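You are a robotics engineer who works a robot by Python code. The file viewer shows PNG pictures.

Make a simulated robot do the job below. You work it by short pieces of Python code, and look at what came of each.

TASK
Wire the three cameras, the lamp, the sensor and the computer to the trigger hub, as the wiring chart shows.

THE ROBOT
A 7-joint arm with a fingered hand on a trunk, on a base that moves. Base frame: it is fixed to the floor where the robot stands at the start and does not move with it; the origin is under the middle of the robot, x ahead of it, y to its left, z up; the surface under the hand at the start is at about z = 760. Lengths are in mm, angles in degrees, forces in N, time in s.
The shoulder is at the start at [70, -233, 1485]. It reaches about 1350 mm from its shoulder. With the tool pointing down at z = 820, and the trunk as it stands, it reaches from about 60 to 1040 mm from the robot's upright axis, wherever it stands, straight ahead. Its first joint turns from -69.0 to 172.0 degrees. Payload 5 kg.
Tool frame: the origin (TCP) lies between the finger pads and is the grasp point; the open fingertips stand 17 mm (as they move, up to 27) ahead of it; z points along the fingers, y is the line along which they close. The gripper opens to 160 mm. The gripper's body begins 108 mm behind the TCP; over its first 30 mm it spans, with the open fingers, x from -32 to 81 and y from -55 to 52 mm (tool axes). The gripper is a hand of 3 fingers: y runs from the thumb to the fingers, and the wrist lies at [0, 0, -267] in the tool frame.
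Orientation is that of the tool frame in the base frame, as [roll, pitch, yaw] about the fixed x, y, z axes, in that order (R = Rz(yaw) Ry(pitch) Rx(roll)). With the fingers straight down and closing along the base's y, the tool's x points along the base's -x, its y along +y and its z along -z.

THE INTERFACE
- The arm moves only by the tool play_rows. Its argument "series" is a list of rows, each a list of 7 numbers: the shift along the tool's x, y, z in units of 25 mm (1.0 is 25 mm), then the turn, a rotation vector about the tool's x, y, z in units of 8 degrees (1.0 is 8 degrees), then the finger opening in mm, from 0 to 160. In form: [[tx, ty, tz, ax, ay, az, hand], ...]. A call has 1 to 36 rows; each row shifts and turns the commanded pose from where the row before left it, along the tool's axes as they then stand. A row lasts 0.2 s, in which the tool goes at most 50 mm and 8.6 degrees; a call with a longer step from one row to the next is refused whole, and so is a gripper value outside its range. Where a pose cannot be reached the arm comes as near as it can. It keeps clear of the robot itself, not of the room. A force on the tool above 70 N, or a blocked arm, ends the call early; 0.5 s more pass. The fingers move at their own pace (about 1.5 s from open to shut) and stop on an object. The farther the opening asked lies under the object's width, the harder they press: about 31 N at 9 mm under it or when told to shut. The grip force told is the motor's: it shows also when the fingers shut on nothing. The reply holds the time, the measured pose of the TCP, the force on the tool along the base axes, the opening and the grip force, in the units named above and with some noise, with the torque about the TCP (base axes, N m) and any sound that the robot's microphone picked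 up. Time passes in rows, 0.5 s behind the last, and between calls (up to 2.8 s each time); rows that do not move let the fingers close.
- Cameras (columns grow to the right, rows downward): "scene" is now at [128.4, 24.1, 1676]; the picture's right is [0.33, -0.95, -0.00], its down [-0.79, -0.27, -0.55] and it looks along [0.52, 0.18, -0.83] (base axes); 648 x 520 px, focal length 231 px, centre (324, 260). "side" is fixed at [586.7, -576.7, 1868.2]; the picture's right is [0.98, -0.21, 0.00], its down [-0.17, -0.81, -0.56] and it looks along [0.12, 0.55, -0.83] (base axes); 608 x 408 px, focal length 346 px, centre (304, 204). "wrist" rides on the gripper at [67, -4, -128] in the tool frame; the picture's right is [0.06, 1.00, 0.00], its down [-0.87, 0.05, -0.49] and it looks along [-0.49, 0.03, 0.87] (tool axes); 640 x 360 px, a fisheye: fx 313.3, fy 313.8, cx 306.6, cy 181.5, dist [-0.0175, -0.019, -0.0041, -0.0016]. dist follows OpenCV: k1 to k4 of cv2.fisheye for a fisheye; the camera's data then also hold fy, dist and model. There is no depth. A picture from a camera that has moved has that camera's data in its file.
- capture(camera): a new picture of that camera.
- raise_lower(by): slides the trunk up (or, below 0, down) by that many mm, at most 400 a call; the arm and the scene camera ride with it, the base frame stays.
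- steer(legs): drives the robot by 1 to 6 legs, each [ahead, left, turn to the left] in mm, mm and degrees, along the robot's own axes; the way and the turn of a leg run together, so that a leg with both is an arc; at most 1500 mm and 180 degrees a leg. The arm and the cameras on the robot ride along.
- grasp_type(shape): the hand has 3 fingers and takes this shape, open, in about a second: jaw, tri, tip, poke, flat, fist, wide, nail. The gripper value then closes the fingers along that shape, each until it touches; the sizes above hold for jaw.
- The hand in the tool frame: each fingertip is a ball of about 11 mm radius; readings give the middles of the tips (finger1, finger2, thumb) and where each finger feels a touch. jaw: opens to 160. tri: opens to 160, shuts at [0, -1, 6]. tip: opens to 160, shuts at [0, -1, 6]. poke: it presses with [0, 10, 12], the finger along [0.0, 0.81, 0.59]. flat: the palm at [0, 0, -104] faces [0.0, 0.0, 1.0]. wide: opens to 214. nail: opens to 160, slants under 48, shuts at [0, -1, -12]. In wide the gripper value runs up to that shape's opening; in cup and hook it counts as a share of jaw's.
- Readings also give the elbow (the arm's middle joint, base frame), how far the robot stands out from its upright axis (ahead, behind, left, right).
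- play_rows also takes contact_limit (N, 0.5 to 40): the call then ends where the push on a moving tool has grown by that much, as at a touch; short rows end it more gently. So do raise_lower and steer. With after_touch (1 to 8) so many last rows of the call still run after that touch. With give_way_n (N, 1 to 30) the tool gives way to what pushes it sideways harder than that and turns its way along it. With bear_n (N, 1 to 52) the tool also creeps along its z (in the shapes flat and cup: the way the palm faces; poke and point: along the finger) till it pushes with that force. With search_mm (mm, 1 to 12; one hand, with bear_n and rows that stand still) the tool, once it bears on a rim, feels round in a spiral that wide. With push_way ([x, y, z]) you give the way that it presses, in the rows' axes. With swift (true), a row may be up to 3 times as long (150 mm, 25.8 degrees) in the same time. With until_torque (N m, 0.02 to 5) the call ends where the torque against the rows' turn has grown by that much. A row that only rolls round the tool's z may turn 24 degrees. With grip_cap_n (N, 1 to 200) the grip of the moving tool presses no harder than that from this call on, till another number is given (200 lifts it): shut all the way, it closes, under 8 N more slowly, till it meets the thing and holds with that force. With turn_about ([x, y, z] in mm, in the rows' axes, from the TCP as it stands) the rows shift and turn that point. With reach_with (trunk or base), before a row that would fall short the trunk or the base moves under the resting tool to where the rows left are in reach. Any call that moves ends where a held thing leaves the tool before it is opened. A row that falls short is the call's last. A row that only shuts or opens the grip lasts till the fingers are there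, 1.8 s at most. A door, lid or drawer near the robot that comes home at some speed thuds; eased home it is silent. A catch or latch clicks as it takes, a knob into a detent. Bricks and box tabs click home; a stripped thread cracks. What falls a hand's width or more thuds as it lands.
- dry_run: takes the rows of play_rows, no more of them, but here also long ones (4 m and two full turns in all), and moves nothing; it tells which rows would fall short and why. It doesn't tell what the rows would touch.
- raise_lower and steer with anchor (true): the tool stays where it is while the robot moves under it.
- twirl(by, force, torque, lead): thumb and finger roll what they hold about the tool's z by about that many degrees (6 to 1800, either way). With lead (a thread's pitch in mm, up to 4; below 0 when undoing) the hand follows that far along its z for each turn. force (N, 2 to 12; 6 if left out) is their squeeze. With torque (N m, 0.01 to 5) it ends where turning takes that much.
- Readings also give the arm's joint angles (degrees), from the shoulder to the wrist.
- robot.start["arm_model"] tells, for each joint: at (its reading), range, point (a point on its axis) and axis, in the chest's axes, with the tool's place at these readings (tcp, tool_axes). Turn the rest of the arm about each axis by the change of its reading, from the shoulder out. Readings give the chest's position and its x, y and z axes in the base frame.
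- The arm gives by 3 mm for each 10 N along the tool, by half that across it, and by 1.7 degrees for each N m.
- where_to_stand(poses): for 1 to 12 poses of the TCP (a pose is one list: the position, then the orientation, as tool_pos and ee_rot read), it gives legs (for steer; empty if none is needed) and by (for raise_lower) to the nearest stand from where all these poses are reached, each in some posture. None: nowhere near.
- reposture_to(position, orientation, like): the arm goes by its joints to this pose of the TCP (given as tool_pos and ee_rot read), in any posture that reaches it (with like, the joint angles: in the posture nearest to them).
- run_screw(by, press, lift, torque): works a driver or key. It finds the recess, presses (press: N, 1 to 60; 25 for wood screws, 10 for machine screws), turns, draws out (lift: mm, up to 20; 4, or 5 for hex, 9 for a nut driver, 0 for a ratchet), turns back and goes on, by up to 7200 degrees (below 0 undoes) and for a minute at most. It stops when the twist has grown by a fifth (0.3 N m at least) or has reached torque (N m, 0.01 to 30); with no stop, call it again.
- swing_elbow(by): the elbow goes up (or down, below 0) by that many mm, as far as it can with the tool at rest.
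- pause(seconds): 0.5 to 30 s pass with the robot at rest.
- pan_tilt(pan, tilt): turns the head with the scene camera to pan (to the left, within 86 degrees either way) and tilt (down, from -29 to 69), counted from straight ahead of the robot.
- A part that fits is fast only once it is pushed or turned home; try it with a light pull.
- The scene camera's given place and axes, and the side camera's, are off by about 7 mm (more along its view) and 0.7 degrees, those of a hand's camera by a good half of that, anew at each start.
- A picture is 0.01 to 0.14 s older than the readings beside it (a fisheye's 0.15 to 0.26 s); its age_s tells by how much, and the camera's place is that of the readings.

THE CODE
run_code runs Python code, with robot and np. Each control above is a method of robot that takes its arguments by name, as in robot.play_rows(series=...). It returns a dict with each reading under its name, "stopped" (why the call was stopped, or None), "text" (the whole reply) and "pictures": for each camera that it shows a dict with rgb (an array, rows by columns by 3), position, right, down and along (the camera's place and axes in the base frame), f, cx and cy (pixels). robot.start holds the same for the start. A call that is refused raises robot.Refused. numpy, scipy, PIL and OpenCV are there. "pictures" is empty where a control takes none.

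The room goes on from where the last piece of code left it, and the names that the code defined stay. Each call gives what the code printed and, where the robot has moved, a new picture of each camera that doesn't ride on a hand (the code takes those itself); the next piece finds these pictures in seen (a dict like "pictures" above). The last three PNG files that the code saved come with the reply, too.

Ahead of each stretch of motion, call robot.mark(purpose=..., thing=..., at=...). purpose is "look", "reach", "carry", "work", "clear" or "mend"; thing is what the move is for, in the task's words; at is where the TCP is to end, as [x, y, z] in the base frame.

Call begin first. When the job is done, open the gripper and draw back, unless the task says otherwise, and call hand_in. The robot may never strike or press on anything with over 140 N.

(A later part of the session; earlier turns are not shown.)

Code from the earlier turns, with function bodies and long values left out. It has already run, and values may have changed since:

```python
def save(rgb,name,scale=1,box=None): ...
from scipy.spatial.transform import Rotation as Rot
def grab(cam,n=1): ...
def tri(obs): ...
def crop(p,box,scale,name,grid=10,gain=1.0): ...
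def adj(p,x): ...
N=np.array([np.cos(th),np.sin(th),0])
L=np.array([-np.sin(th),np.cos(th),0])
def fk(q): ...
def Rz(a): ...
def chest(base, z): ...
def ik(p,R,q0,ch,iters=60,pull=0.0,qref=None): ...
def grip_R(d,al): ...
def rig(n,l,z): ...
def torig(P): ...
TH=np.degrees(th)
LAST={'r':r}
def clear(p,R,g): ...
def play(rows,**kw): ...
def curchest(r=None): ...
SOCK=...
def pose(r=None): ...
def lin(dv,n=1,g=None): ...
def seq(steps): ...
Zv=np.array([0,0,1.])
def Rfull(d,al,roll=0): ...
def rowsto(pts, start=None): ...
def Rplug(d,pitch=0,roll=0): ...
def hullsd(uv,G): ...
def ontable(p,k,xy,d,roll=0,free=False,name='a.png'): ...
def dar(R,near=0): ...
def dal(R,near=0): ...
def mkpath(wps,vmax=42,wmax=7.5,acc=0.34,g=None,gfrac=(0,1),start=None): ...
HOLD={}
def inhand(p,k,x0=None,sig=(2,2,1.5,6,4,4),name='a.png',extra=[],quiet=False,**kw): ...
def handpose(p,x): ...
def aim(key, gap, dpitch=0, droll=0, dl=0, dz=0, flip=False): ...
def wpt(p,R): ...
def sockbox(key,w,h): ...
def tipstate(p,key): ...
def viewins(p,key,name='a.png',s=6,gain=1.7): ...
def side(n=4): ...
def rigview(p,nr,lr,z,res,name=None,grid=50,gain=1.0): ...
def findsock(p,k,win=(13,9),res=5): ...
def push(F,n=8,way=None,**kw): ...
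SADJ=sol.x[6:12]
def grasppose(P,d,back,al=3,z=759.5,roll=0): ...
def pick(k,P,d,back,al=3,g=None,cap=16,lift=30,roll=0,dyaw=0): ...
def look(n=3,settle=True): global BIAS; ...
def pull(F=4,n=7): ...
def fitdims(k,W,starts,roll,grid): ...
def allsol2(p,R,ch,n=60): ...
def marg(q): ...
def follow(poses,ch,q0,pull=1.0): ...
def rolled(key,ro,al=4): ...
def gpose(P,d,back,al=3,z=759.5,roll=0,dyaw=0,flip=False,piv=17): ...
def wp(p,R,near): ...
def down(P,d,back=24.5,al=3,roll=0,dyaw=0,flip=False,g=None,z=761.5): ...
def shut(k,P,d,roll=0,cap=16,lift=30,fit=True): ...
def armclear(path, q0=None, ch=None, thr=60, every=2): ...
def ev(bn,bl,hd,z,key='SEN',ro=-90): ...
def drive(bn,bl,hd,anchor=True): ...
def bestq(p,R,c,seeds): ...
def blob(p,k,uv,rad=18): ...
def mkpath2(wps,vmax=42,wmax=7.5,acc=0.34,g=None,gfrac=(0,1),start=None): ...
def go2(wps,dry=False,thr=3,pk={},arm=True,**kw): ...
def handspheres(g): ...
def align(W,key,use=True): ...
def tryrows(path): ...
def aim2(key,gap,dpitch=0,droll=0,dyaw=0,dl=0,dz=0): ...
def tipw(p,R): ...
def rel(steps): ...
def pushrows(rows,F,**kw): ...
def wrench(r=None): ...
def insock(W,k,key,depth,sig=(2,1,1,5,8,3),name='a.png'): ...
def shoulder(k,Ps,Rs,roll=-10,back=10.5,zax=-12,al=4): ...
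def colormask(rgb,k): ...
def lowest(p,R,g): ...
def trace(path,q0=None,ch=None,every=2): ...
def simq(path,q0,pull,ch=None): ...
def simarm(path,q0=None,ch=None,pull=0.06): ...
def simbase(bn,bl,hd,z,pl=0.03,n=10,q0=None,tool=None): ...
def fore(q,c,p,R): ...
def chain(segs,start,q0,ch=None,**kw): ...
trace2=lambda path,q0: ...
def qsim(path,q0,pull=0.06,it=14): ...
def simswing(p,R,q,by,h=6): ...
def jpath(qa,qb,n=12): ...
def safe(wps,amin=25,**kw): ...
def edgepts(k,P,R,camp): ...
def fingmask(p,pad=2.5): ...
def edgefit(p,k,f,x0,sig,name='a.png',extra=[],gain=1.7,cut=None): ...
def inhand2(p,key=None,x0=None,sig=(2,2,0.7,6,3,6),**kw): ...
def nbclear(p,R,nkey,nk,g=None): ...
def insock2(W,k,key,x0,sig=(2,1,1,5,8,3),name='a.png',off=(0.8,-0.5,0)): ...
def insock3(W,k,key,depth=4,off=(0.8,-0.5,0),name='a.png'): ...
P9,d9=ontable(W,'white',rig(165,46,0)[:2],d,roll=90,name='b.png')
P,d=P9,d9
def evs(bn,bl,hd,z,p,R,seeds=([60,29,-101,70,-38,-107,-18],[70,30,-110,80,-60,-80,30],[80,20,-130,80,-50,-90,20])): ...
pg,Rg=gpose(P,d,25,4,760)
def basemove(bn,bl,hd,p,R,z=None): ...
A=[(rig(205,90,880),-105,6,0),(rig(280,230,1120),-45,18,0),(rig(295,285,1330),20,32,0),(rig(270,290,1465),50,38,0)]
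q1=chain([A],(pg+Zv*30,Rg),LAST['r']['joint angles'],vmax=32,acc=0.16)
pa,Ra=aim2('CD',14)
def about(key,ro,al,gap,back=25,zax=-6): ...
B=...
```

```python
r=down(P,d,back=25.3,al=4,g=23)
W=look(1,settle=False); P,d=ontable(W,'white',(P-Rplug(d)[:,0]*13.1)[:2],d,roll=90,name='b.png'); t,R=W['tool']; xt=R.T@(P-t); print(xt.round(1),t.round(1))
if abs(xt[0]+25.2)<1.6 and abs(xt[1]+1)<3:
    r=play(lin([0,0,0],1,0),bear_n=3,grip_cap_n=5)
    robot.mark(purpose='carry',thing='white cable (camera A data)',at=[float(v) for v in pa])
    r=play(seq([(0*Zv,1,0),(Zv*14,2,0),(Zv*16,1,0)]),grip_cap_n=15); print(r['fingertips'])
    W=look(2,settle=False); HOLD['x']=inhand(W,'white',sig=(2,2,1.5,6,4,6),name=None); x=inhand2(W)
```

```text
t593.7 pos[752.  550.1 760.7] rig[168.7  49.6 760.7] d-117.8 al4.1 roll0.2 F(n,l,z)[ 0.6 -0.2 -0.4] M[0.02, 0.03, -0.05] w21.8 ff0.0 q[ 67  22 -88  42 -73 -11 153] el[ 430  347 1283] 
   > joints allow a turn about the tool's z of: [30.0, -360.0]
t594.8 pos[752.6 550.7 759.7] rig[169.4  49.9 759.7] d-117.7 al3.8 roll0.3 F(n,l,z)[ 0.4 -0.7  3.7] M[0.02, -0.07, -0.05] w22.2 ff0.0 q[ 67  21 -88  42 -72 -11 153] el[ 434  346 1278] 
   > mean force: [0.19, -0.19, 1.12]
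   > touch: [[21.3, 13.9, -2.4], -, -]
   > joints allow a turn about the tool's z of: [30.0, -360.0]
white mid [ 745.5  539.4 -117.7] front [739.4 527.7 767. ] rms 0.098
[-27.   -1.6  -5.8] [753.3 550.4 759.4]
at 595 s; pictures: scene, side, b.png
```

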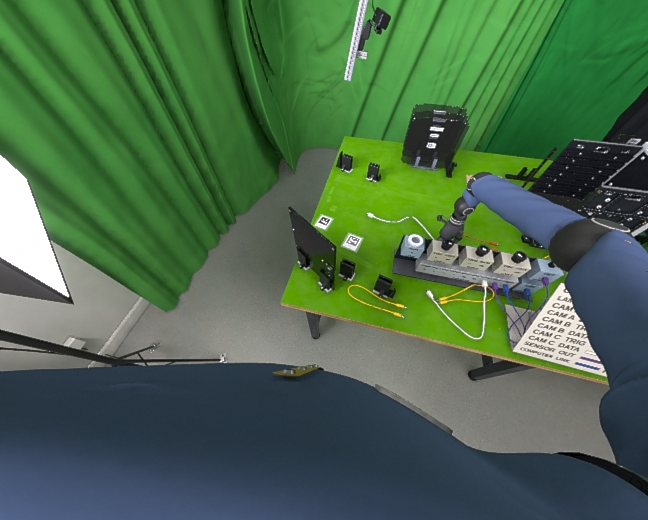

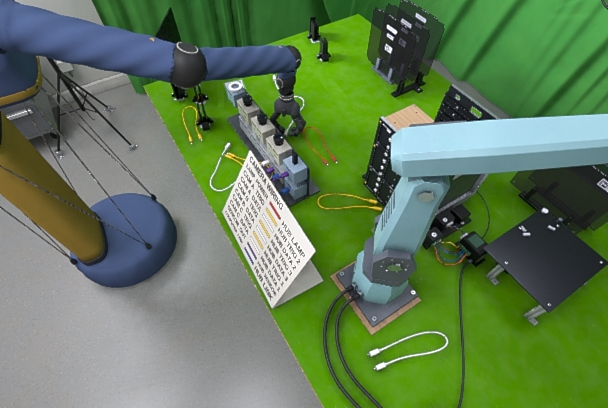

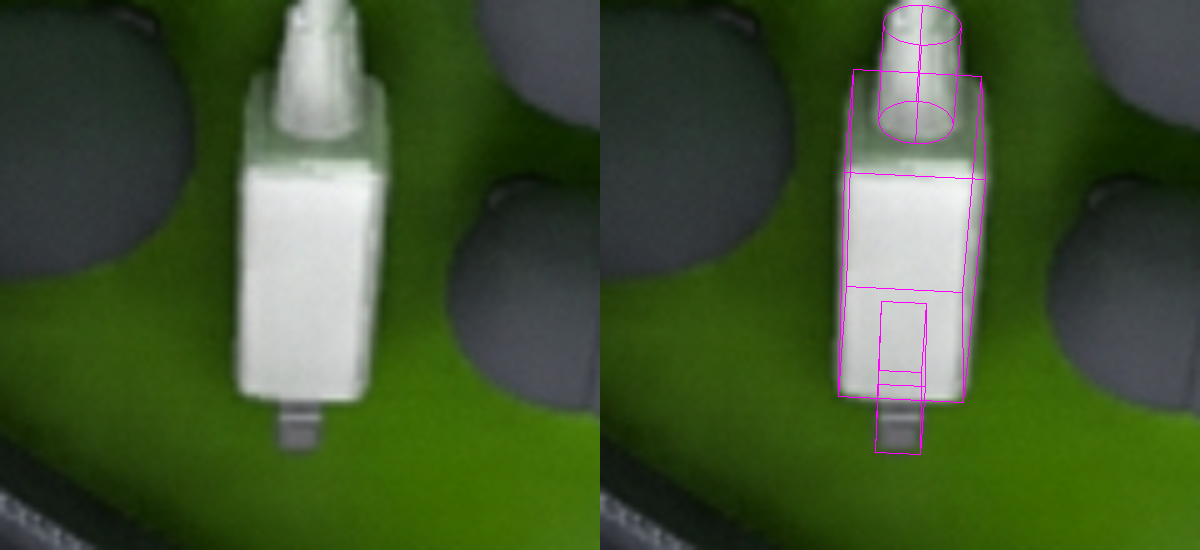

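```python
r=play(lin(Rplug(d)[:,0]*2.6+Zv*0.8,1,20)+lin([0,0,0],1,0),bear_n=2,grip_cap_n=5)
robot.mark(purpose='carry',thing='white cable (camera A data)',at=[float(v) for v in pa])
r=play(seq([(0*Zv,1,0),(Zv*14,2,0),(Zv*16,1,0)]),grip_cap_n=15); print(r['fingertips'])
W=look(2,settle=False); HOLD['x']=inhand(W,'white',sig=(2,2,1.5,6,4,6),name=None); x=inhand2(W)
```

```text
t596.6 pos[750.4 548.1 758.8] rig[166.4  48.3 758.8] d-117.8 al3.8 roll0.3 F(n,l,z)[0.1 0.4 2.7] M[0.03, 0.0, 0.0] w7.3 ff5.6 q[ 67  22 -88  42 -72 -12 153] el[ 432  344 1280] 
   > touch: [[17.5, 7.3, -5.3], [-13.7, 5.1, -12.2], [-1.5, -5.8, -13.2]]
   > joints allow a turn about the tool's z of: [30.0, -360.0]
t598.3 pos[750.7 546.6 789.8] rig[166.2  46.8 789.8] d-117.8 al3.8 roll0.3 F(n,l,z)[ 0.2 -0.2 -0.3] M[-0.01, -0.02, 0.02] w6.1 ff14.6 q[ 68  24 -87  46 -75 -13 155] el[ 438  327 1291] 
   > touch: [[13.0, 4.3, -10.5], [-14.2, 5.7, -12.6], [-2.6, -6.1, -11.8]]
   > joints allow a turn about the tool's z of: [20.0, -360.0]
[[15.3, 12.1, -11.8], [-15.1, 13.1, -12.2], [0.4, -14.9, -13.9]]
in hand [-24.8  -2.4  -5.8  -6.6   3.2  88.6] rms 0.066
in hand [-24.5  -2.4  -6.2  -6.3   1.7  87.8] rms 0.59 57
at 598 s; pictures: scene, side, a.png
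```

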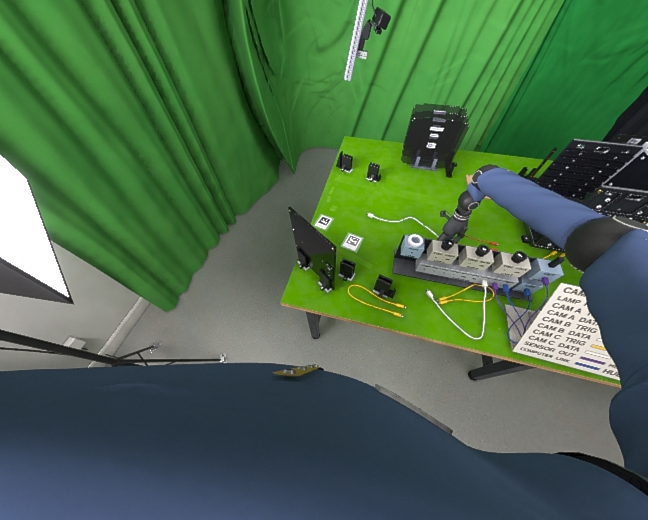

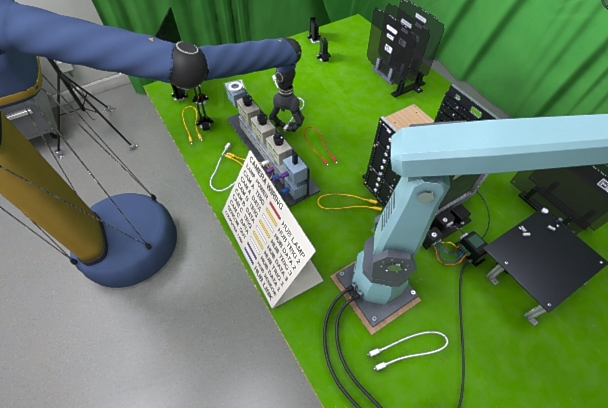

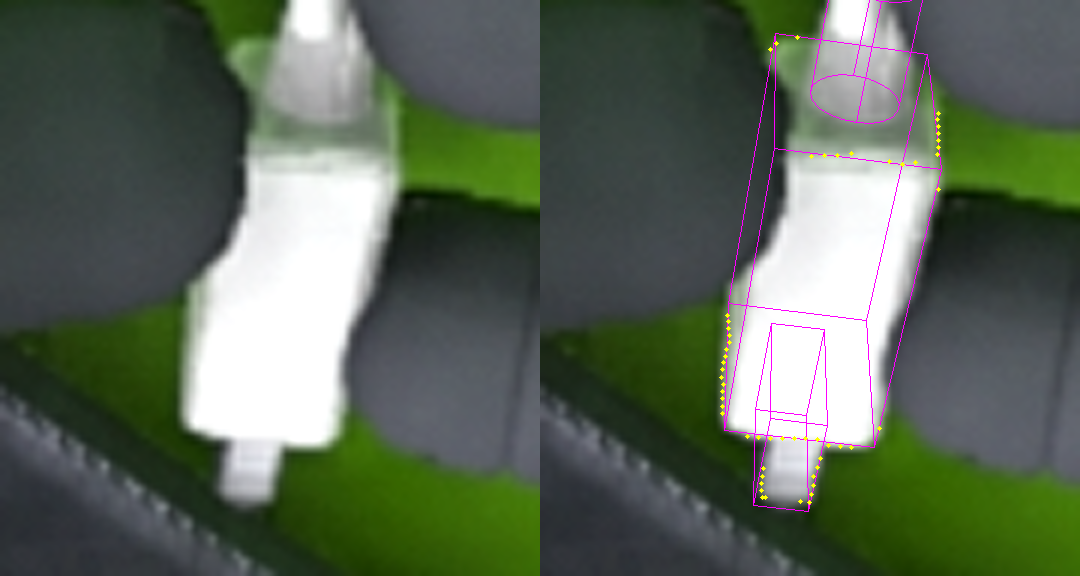

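```python
r=safe(A,vmax=32,acc=0.16)
if r and not r['stopped']:
    r=drive(-765,630,-4,anchor=False)
    A2=[(rig(-20,150,1470),32,37,0),(rig(-150,128,1410),34,37,0),(rig(-180,122,1300),36,38,0)]
    r=safe(A2,vmax=28,acc=0.12)
    S=side(1); crop(S,(150,60,330,240),5,'b.png',grid=20)
```

```text
arm ('lens', 95, 1.2, array([ 117.,   29., -103.,   83.,  -57.,    8.,   27.]), array([-239., -105., 1708.]))
t604.9 pos[ 764.7  813.7 1463.5] rig[ 270.9  292.9 1463.5] d50.2 al38.0 roll-0.0 F(n,l,z)[-0.5  0.5 -0.7] M[0.01, -0.03, -0.02] w6.0 ff14.8 q[ 126   26 -120   86  -44   14   35] el[ 384  280 1779] 
   > touch: [[12.7, 4.0, -9.8], [-14.3, 4.9, -12.2], [-1.3, -6.4, -12.5]]
   > joints allow a turn about the tool's z of: [150.0, -220.0]
t607.5 pos[ 678.1  662.6 1466. ] rig[ 137.8  180.6 1466. ] d30.2 al38.0 roll-0.2 F(n,l,z)[-0.   0.9 -0.5] M[-0.04, 0.01, -0.04] w6.0 ff14.6 q[ 126   26 -120   86  -44   14   35] el[ 139  290 1778] 
   > touch: [[13.2, 4.4, -9.4], [-14.2, 5.1, -11.9], [-2.3, -5.6, -12.2]]
base [-765.  630.] -3.7
arm ('light', 419, 0.0, array([ 109.,   64., -100.,  125.,  -56.,   -4.,   23.]), array([-751., -169., 1572.]))
t613.3 pos[ 401.4  497.3 1298.5] rig[-178.8  120.1 1298.5] d36.0 al38.1 roll0.1 F(n,l,z)[0.6 0.2 0.8] M[-0.01, -0.01, -0.01] w6.0 ff15.0 q[ 127   61 -124  126  -45   -2   25] el[ -50   48 1653] 
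   > touch: [[12.8, 4.2, -10.2], [-13.8, 4.6, -11.5], [-1.6, -5.7, -12.5]]
   > joints allow a turn about the tool's z of: [150.0, -200.0]
at 614 s; pictures: scene, side, b.png
```

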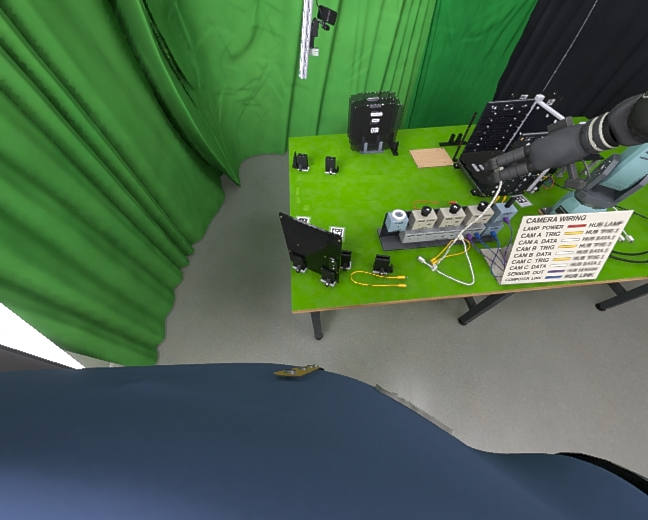

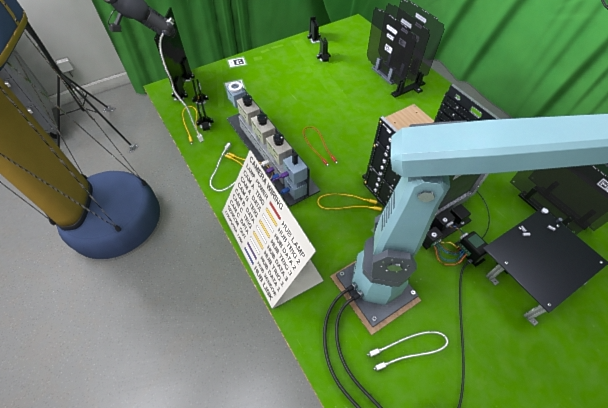

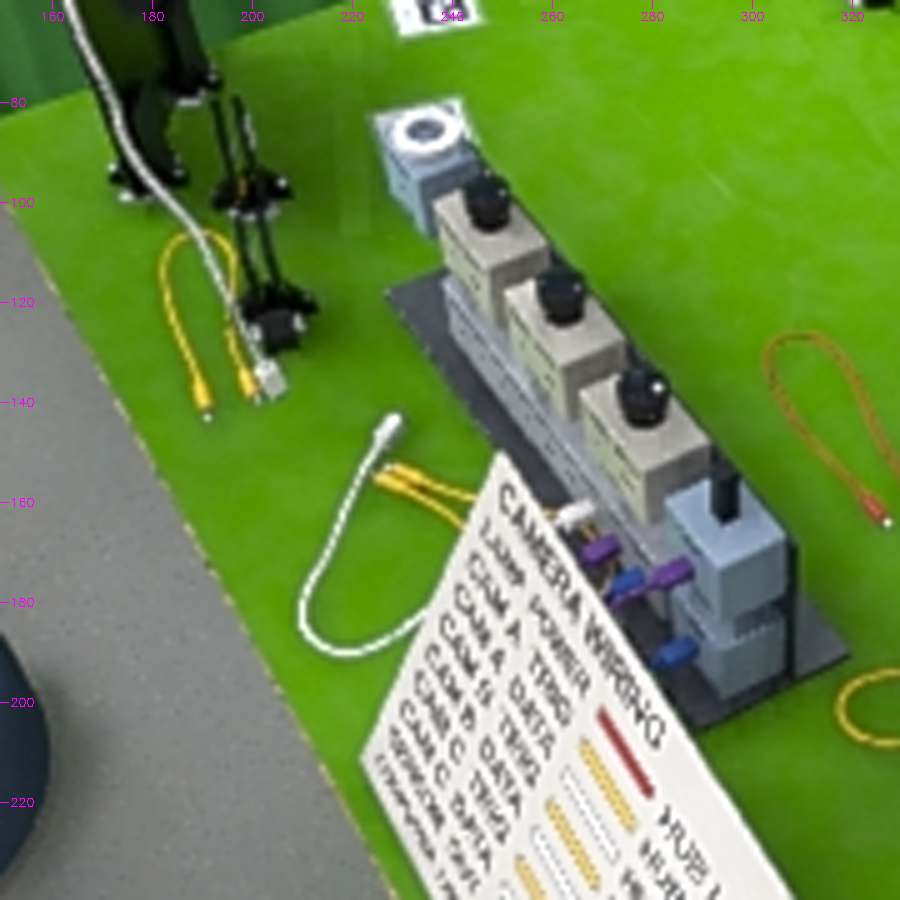

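```python
S=side(2); C=adj(grab('scene',2),SADJ); crop(S,(180,110,240,170),8,'a.png'); crop(C,(400,230,480,300),8,'b.png')
X,e=tri([(S,202,135.5),(C,434,267)]); print(torig(X).round(),e)
pa,Ra=aim2('CD',14,dl=-1,dz=1.5); print(np.round(dar(Ra),1),torig(pa).round())
```

```text
[-188.  109.  866.] [array([-1.2,  1.3]), array([-0.6, -1.6])]
[101.  -77.7 -83.4] [ -48. -175.  907.]
at 620 s; pictures: a.png, b.png
```

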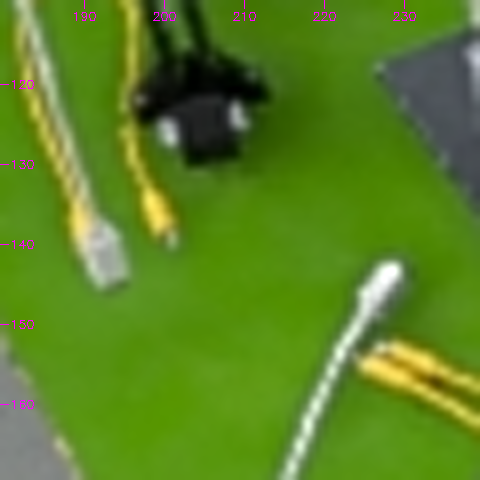

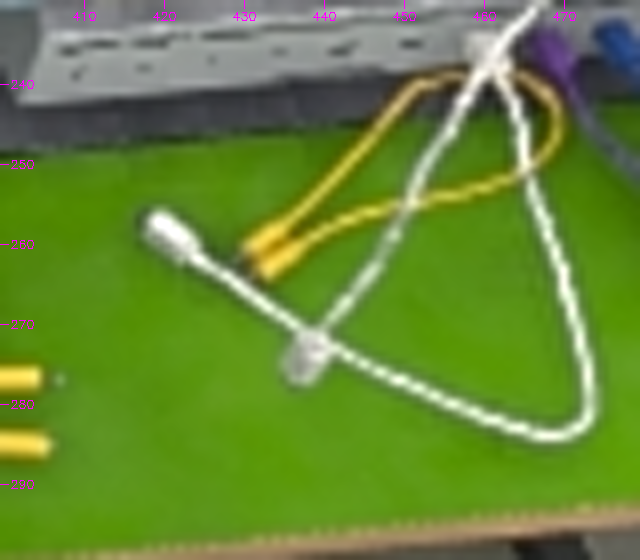

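```python
X,e=tri([(S,192,141),(C,437.5,274)]); X=torig(X); print(X.round(),e); off=torig(pose()[0])-X
td=np.array([-218,118,759+23])+off; print(td.round())
B=[(rig(td[0],td[1],td[2]+3),37,38,-3),(rig(-165,25,1110),42,40,-18),(rig(-125,-85,1005),35,34,-46),(rig(-80,-152,932),30,17,-75),(pa,Ra)]
r=safe(B,amin=15,vmax=28,acc=0.14)
W=look(2); save(np.clip(W['rgb']*1.3,0,255),'b.png',2); x=inhand2(W,'CD'); print(findsock(W,'CD'))
S=side(2); C=adj(grab('scene',2),SADJ); rigview(S,(-300,20),(-250,330),762,2,'c.png');
```

```text
[-228.  106.  865.] [array([-0.1,  0.1]), array([-0.1, -0.2])]
[-169.  132. 1216.]
arm ('rig', 21, 0.0, array([  62.,   25., -109.,   59.,    7., -100.,  -64.]), array([-466.,   10., 1231.]))
near: {'rig': (19, 28)}
t630.0 pos[625.1 264.3 905.7] rig[ -48.4 -175.4  905.7] d101.4 al-78.1 roll-83.3 F(n,l,z)[0.1 0.3 1.5] M[0.02, 0.01, 0.02] w5.5 ff14.3 q[  62   26 -105   60   -9 -101  -51] el[ 168  293 1235] 
   > touch: [[12.0, 4.1, -10.1], [-14.4, 4.8, -12.1], [-1.7, -6.3, -10.9]]
   > joints allow a turn about the tool's z of: [310.0, -190.0]
in hand [-24.4  -2.7  -6.1  -7.8   5.3  83.9] rms 0.47 53
(array([291.81764466, 264.53183555]), (0.38, 1.59), (13.4, 5.8))
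at 636 s; pictures: scene, side, b.png, a.png, c.png
```

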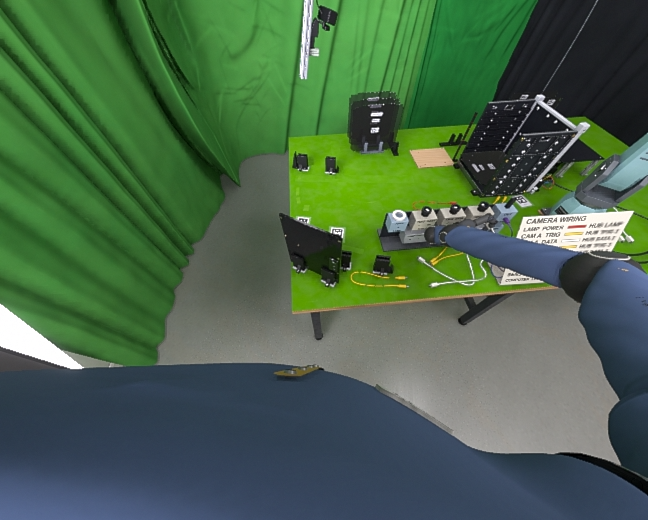

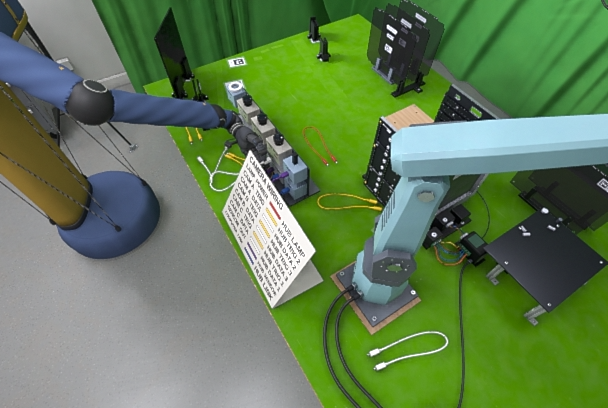

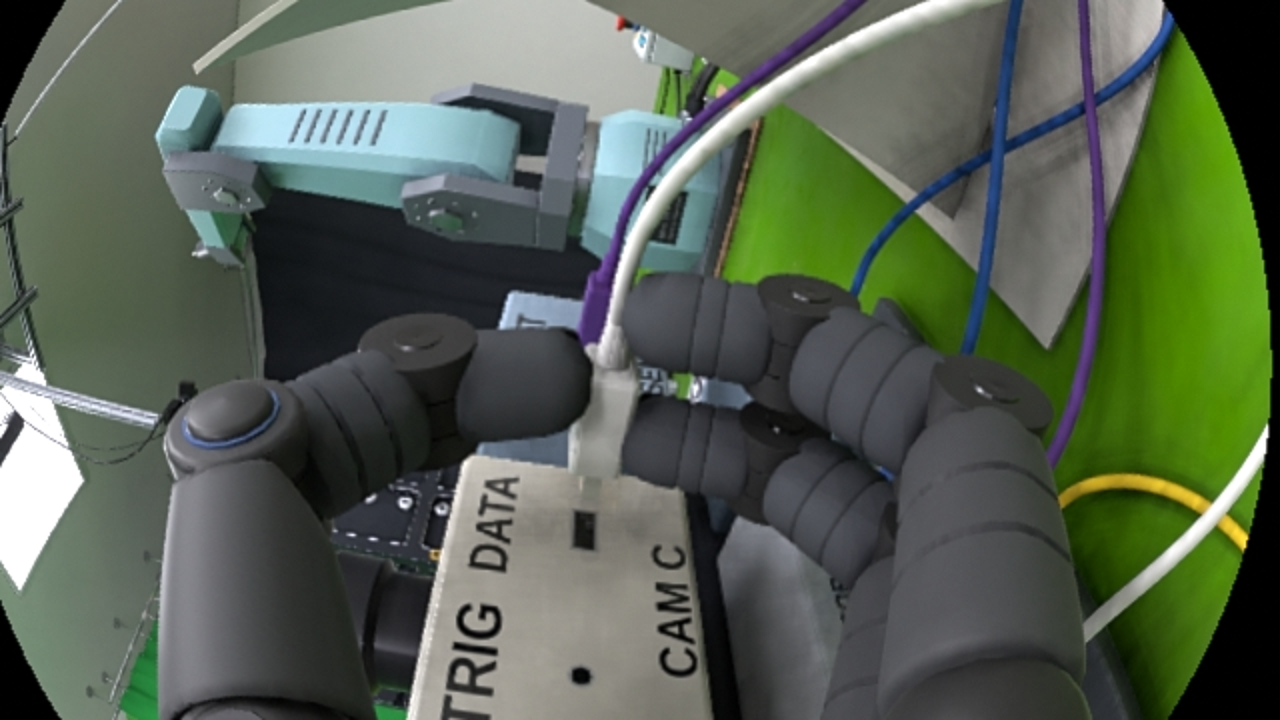

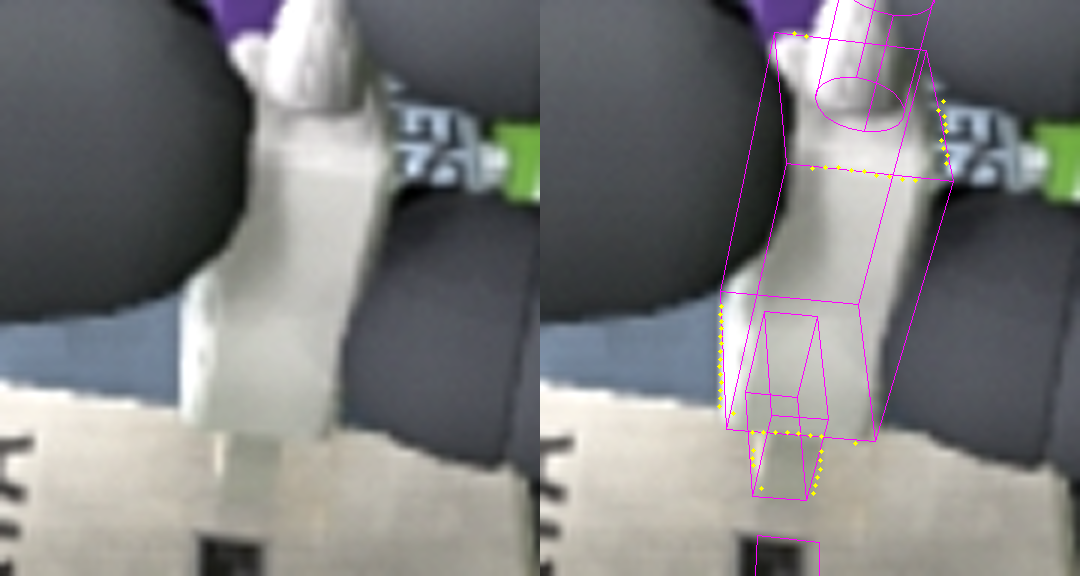

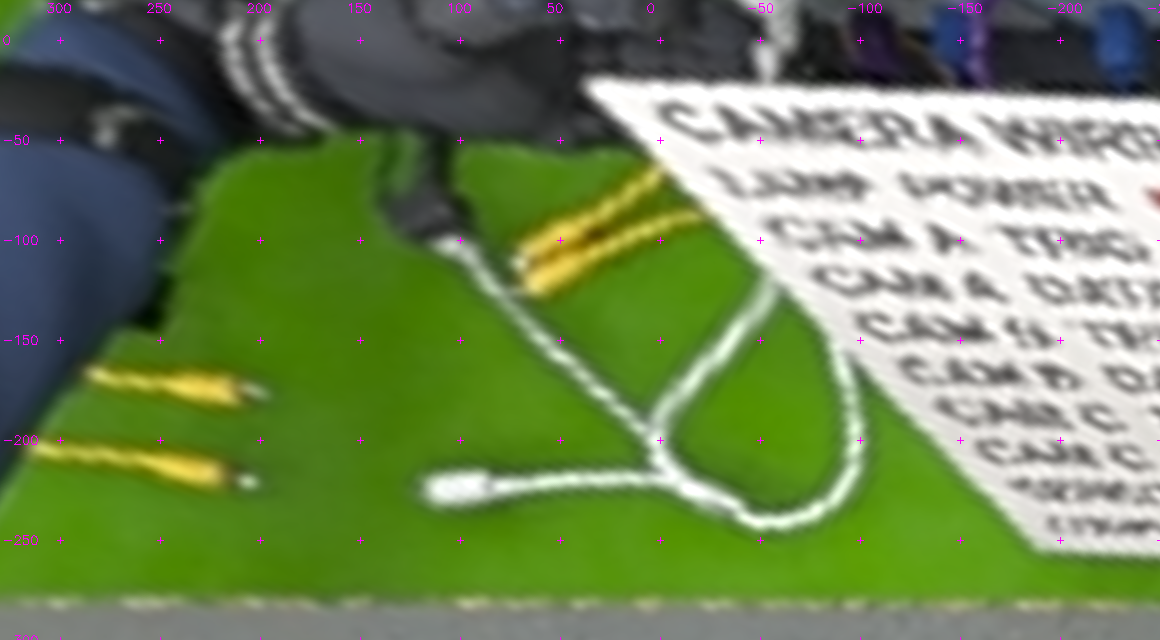

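```python
HOLD['x']=np.array([-24.3,-2.5,-5.9,-6.8,3.2,87.5])
pa,Ra=aim2('CD',2,dl=-1.6,dz=1.6)
robot.mark(purpose='work',thing='white plug, new grip at the data socket',at=[float(v) for v in aim2('CD',-6)[0]])
r=play(rowsto([(pa,Ra,None,3)]),contact_limit=4)
W=look(2); wrench(); x=inhand2(W,'CD',sig=(1,1,0.5,2,2,3),gain=1.4); HOLD['x']=x; tipstate(W,'CD'); print(findsock(W,'CD'))
```

```text
t638.2 pos[638.6 268.  908.3] rig[ -34.5 -176.6  908.3] d93.9 al-70.6 roll-83.1 F(n,l,z)[ 0.3 -0.1 -0.2] M[0.03, -0.04, 0.0] w5.5 ff15.1 q[  62   25 -104   58   -9  -99  -52] el[ 175  306 1235] 
   > touch: [[12.0, 4.2, -9.6], [-14.0, 5.0, -12.1], [-1.9, -6.0, -10.4]]
   > joints allow a turn about the tool's z of: [320.0, -200.0]
F nlz [-0.3 -0.2 -0.3] M nlz [-0.01  0.   -0.02]
in hand [-24.7  -2.7  -6.9  -5.8  -1.4  87.1] rms 0.61 58
tip n -0.0 dl -0.6 dz 1.8  yaw/pitch/roll [ 4.6  0.6 -0.7]
(array([300.1894544 , 248.10210113]), (2.68, -1.71), (12.0, 11.4))
at 641 s; pictures: scene, side, a.png
```

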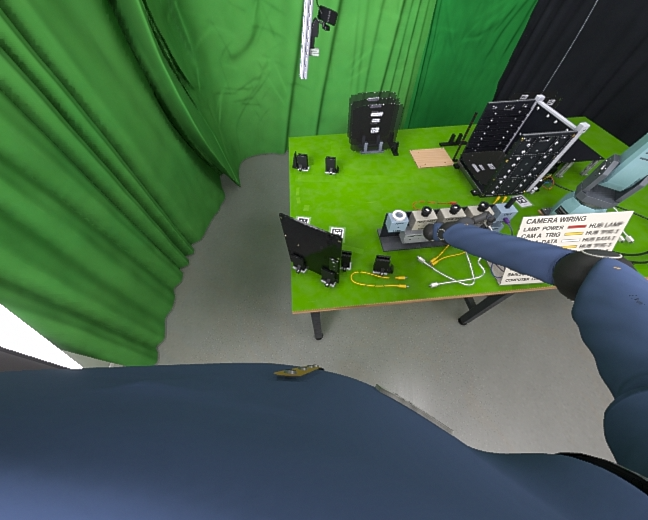

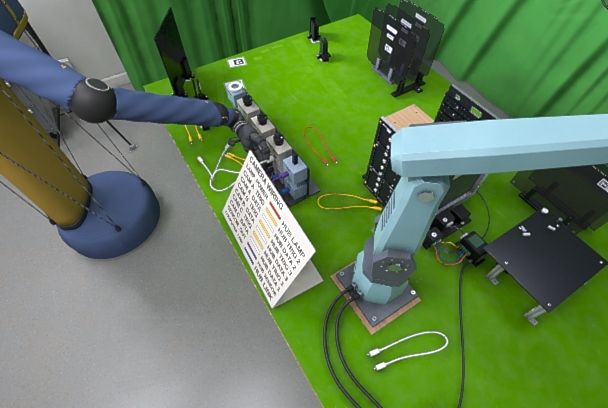

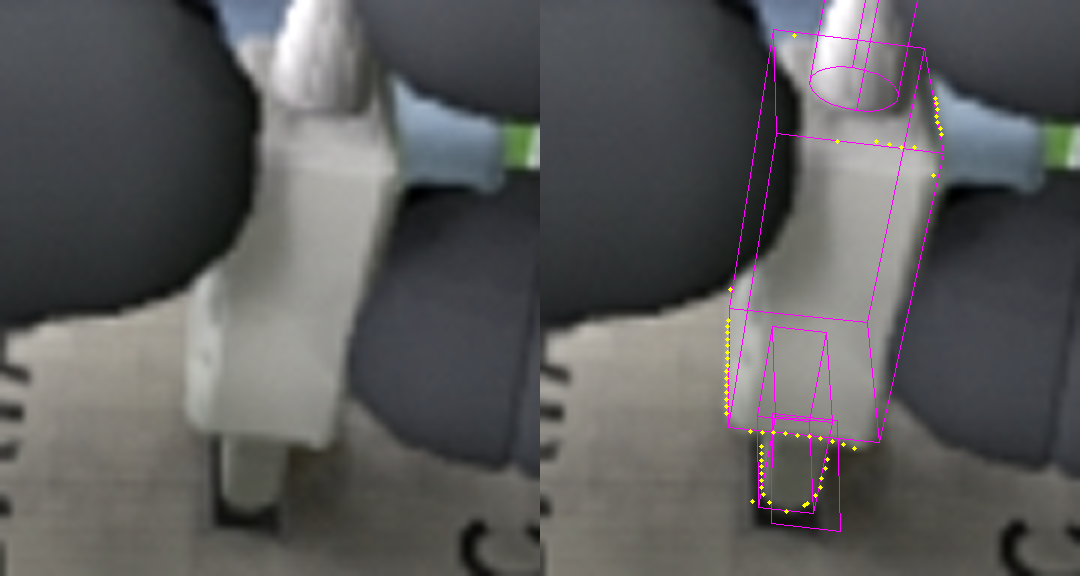

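```python
HOLD['x']=np.array([-24.4,-2.6,-6.0,-6.5,2.5,87.5])
p0=pose()[0]; r=play(seq([(N*1+Zv*0.4,1,None),(N*7.5,5,None)]),contact_limit=3.5)
W=look(2); wrench(); print('advance',((pose()[0]-p0)@N).round(1)); viewins(W,'CD',gain=1.4); tipstate(W,'CD')
```

```text
t646.2 pos[642.9 269.1 906.7] rig[ -30.1 -177.   906.7] d94.0 al-70.6 roll-83.1 F(n,l,z)[-0.8 -0.5  0.4] M[-0.01, 0.02, 0.04] w5.6 ff14.8 q[  62   24 -104   57   -9  -99  -52] el[ 174  308 1234] STOP:stopped in row 5: the force on the tool changed by as much as was asked; the commanded pose now lies on the row's line, as far along as the tool got
   > touch: [[11.5, 4.3, -9.9], [-14.1, 5.5, -12.1], [-1.6, -5.7, -11.2]]
   > joints allow a turn about the tool's z of: [320.0, -200.0]
   > stopped in row 5: the force on the tool changed by as much as was asked; the commanded pose now lies on the row's line, as far along as the tool got
F nlz [-0.9  0.5 -0.1] M nlz [ 0.01 -0.04  0.03]
advance 3.3
tip n 3.0 dl -3.1 dz 0.8  yaw/pitch/roll [ 0.8 -0.  -0.3]
at 647 s; pictures: scene, side, a.png
```

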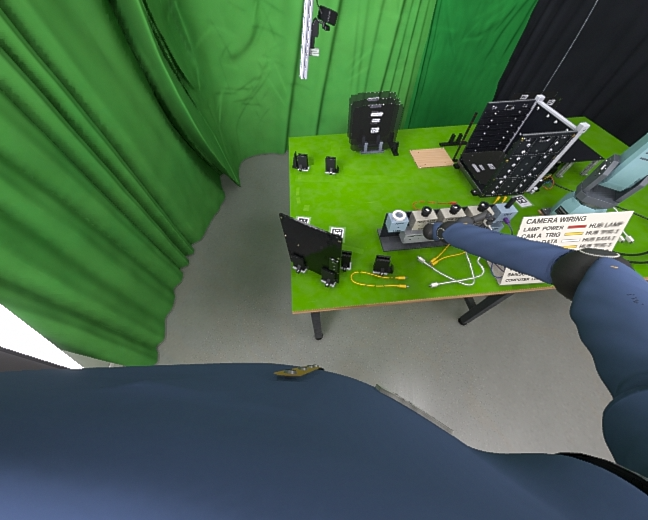

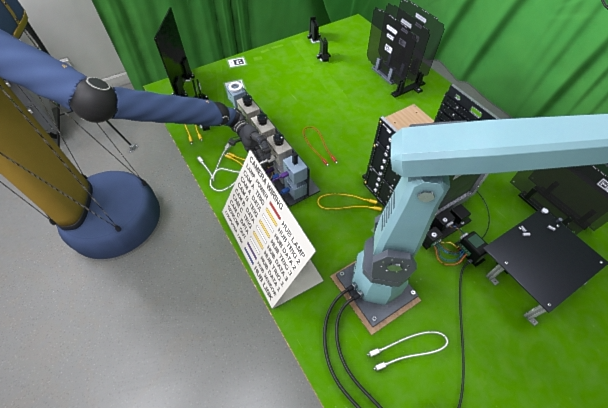

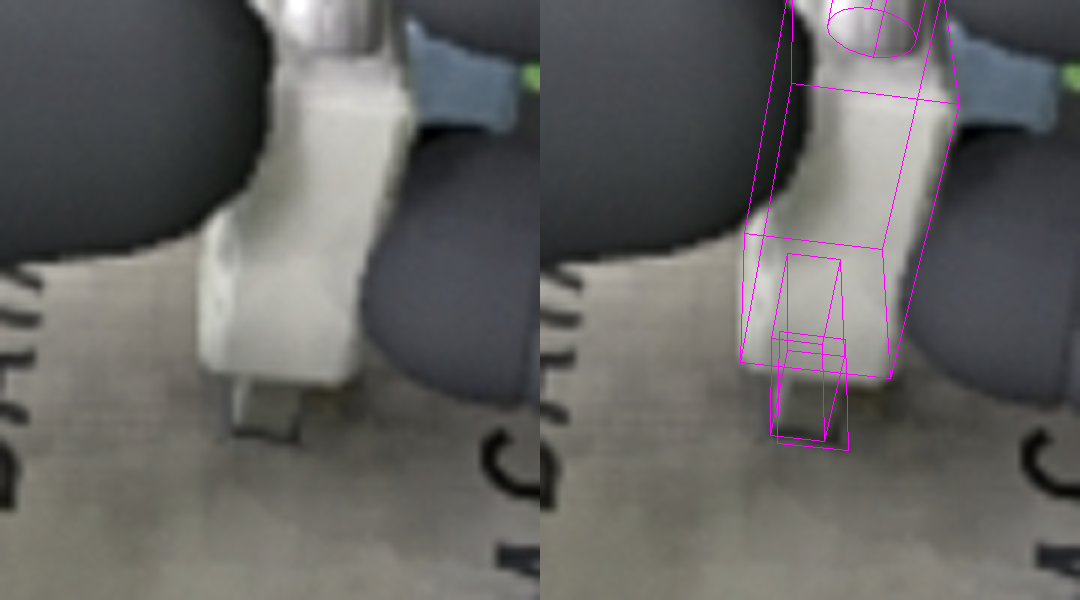

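```python
p0=pose()[0]; r=push(5,6); wrench()
W=look(1,settle=False); print('advance',((pose()[0]-p0)@N).round(1)); viewins(W,'CD',gain=1.4); tipstate(W,'CD')
```

```text
t648.1 pos[642.9 268.5 905.6] rig[ -30.3 -177.6  905.6] d95.3 al-71.9 roll-83.3 F(n,l,z)[-5.8  1.8 -0.3] M[0.03, -0.04, 0.07] w5.6 ff15.5 q[  62   24 -104   57   -9  -99  -52] el[ 176  312 1234] 
   > mean force: [-4.19, -0.33, -0.43]
   > touch: [[13.5, 3.3, -10.2], [-13.8, 5.5, -12.5], [-1.9, -5.8, -11.1]]
   > joints allow a turn about the tool's z of: [320.0, -200.0]
F nlz [-4.   1.1 -0.4] M nlz [ 0.01 -0.05  0.07]
advance 0.4
tip n 3.4 dl -3.4 dz 0.9  yaw/pitch/roll [ 0.9  0.  -0.4]
at 648 s; pictures: scene, side, a.png
```

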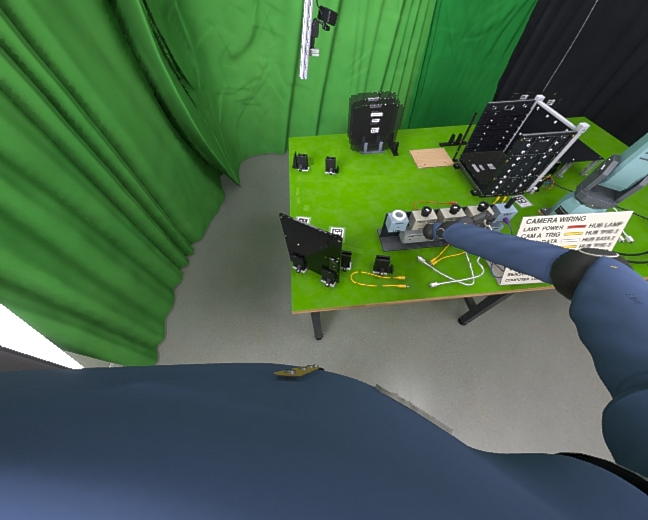

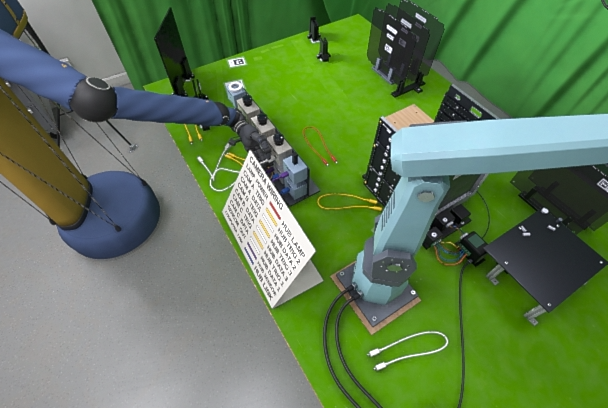

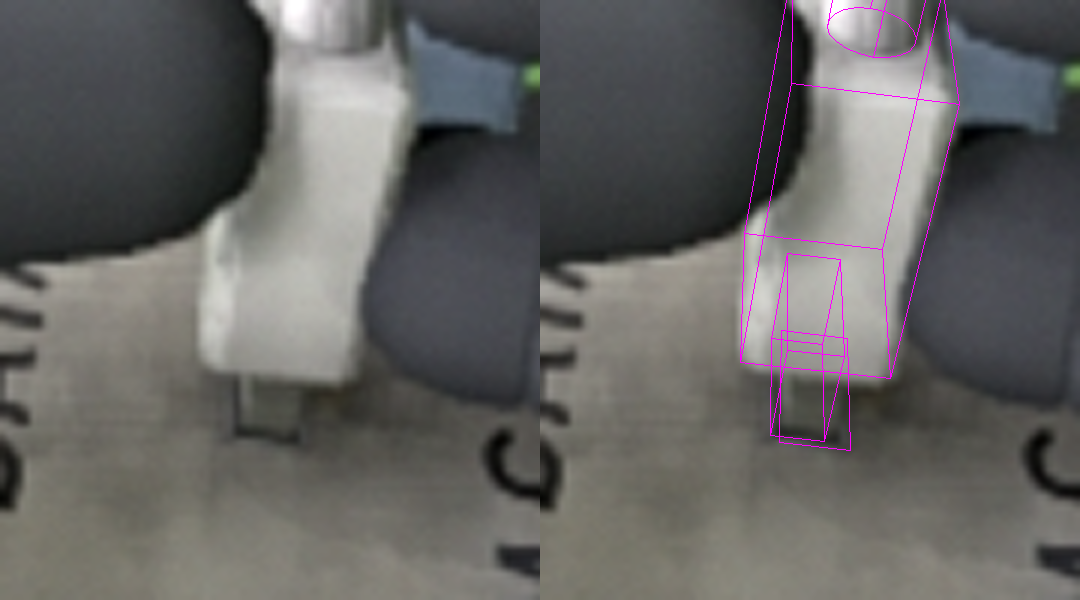

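```python
p0=pose()[0]; r=pushrows(seq([(L*0.9+Zv*0.3,2,None),(0*Zv,1,None),(Zv*0.5,1,None),(0*Zv,2,None)]),5); wrench()
W=look(1,settle=False); print('advance',((pose()[0]-p0)@N).round(1)); viewins(W,'CD',gain=1.4); tipstate(W,'CD')
```

```text
t649.5 pos[643.7 270.2 906.6] rig[ -29.  -176.3  906.6] d94.1 al-70.9 roll-83.0 F(n,l,z)[-4.6 -0.1 -1.1] M[0.01, 0.03, 0.05] w5.5 ff15.5 q[  62   24 -104   57   -9  -99  -52] el[ 176  312 1234] 
   > mean force: [-4.6, -2.08, -1.83]
   > touch: [[12.5, 3.3, -9.2], [-14.4, 6.0, -12.2], [-1.0, -5.7, -12.1]]
   > joints allow a turn about the tool's z of: [320.0, -200.0]
F nlz [-5.  -0.4 -1.8] M nlz [0.02 0.02 0.05]
advance -0.9
tip n 2.6 dl -1.0 dz 3.0  yaw/pitch/roll [ 0.7  0.1 -0.4]
at 650 s; pictures: scene, side, a.png
```

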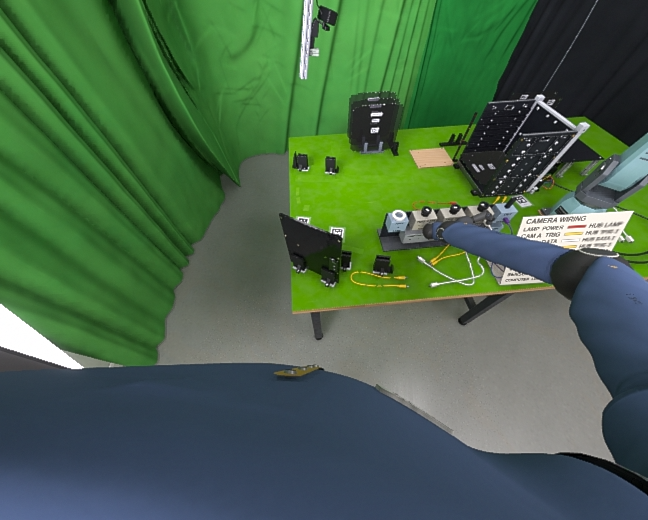

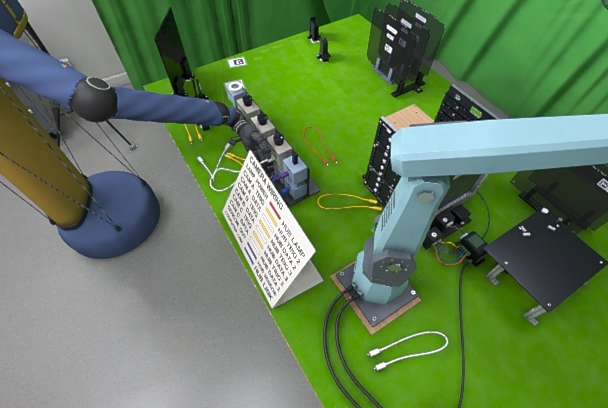

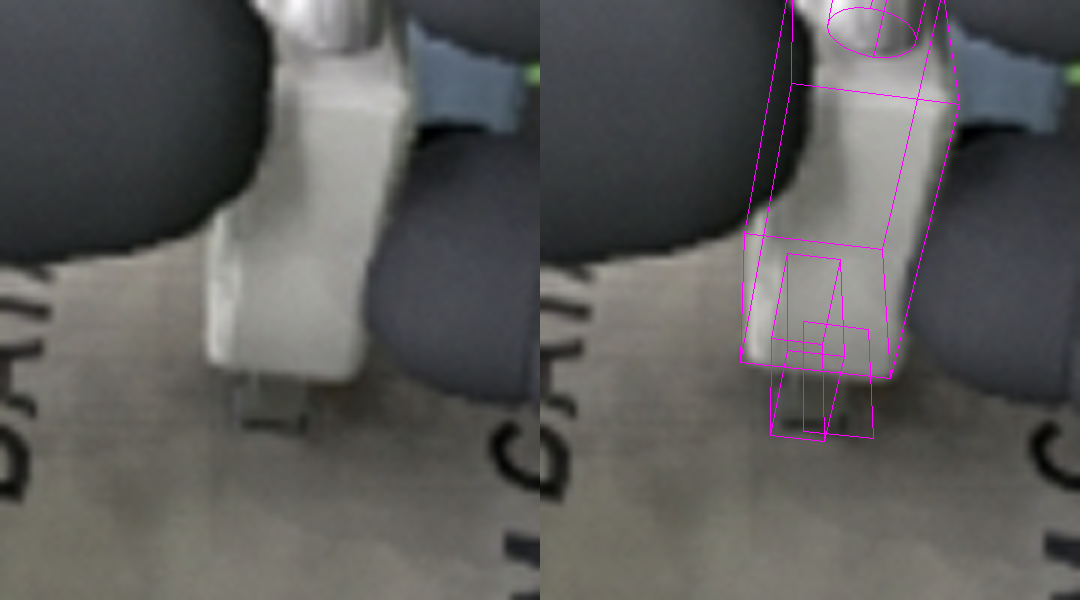

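```python
p0=pose()[0]; r=pushrows(seq([(-L*0.5-Zv*0.5,2,None),(0*Zv,3,None)]),7.5); wrench()
W=look(1,settle=False); print('advance',((pose()[0]-p0)@N).round(1)); viewins(W,'CD',gain=1.4); tipstate(W,'CD')
```

```text
t650.9 pos[640.8 269.9 907.2] rig[ -31.8 -175.5  907.2] d91.8 al-68.3 roll-83.0 F(n,l,z)[-6.7  0.9  0. ] M[0.01, -0.02, 0.08] w5.5 ff14.8 q[  62   24 -104   57   -9  -99  -52] el[ 179  309 1232] 
   > mean force: [-6.33, -1.07, -0.31]
   > touch: [[12.1, 3.9, -9.9], [-14.0, 5.0, -12.4], [-1.8, -6.3, -11.0]]
   > joints allow a turn about the tool's z of: [320.0, -200.0]
F nlz [-6.3  1.2 -0.3] M nlz [ 0.   -0.02  0.08]
advance 1.4
tip n 3.9 dl -0.7 dz 1.3  yaw/pitch/roll [ 0.9  0.1 -0.1]
at 652 s; pictures: scene, side, a.png
```

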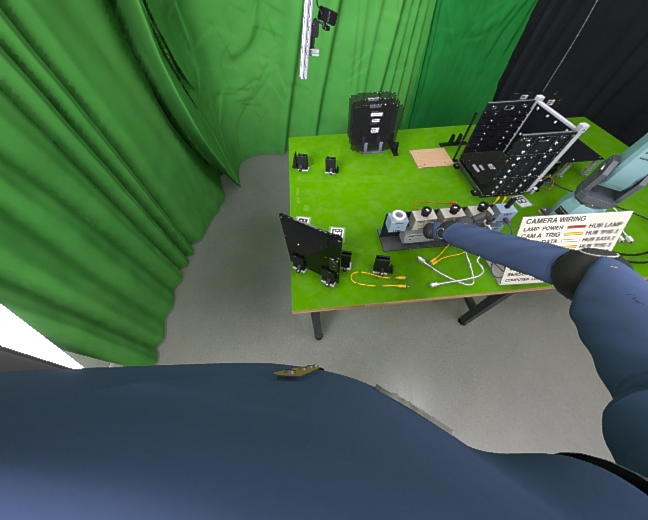

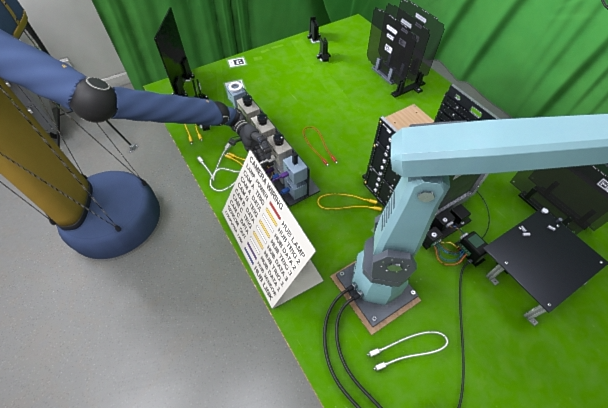

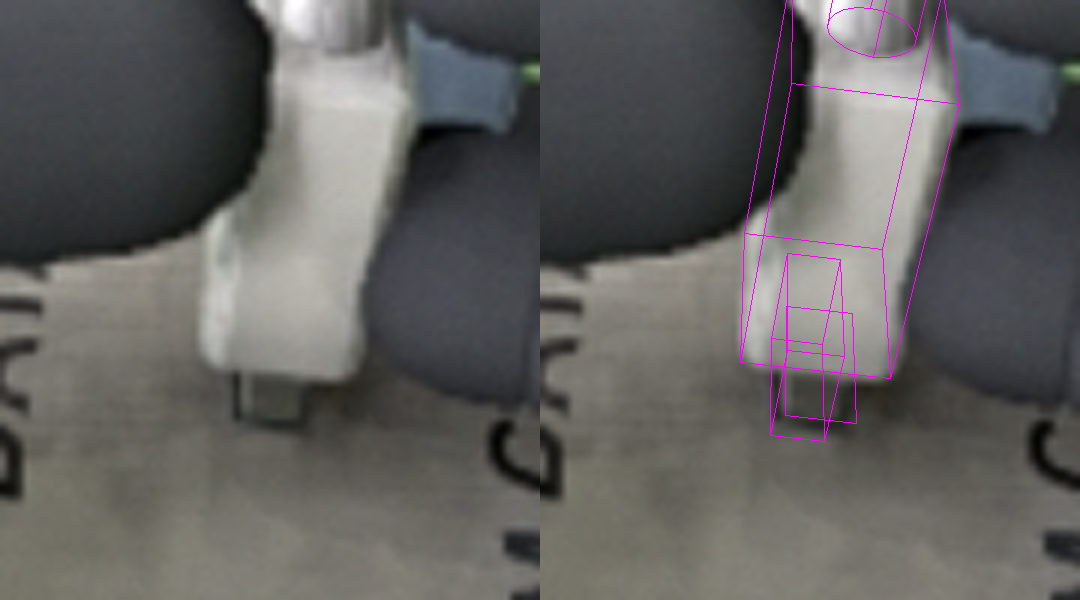

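```python
p0=pose()[0]; r=play(seq([(N*2.6,2,None),(0*Zv,2,None)])); wrench()
W=look(1,settle=False); print('advance',((pose()[0]-p0)@N).round(1)); viewins(W,'CD',gain=1.4); tipstate(W,'CD')
```

```text
t656.3 pos[643.  272.2 907. ] rig[ -29.  -174.1  907. ] d93.3 al-69.6 roll-82.9 F(n,l,z)[-10.5   0.9  -1. ] M[0.01, -0.02, 0.11] w5.6 ff15.2 q[  62   24 -104   57   -9  -98  -52] el[ 176  311 1234] 
   > mean force: [-9.19, -3.26, -0.08]
   > touch: [[13.6, 4.2, -10.2], [-13.2, 6.2, -11.8], [-1.9, -6.0, -10.4]]
   > joints allow a turn about the tool's z of: [320.0, -200.0]
F nlz [-9.8  0.1 -0.1] M nlz [ 0.   -0.02  0.11]
advance 1.7
tip n 5.6 dl -1.9 dz 1.8  yaw/pitch/roll [ 1.   0.1 -0.1]
at 657 s; pictures: scene, side, a.png
```

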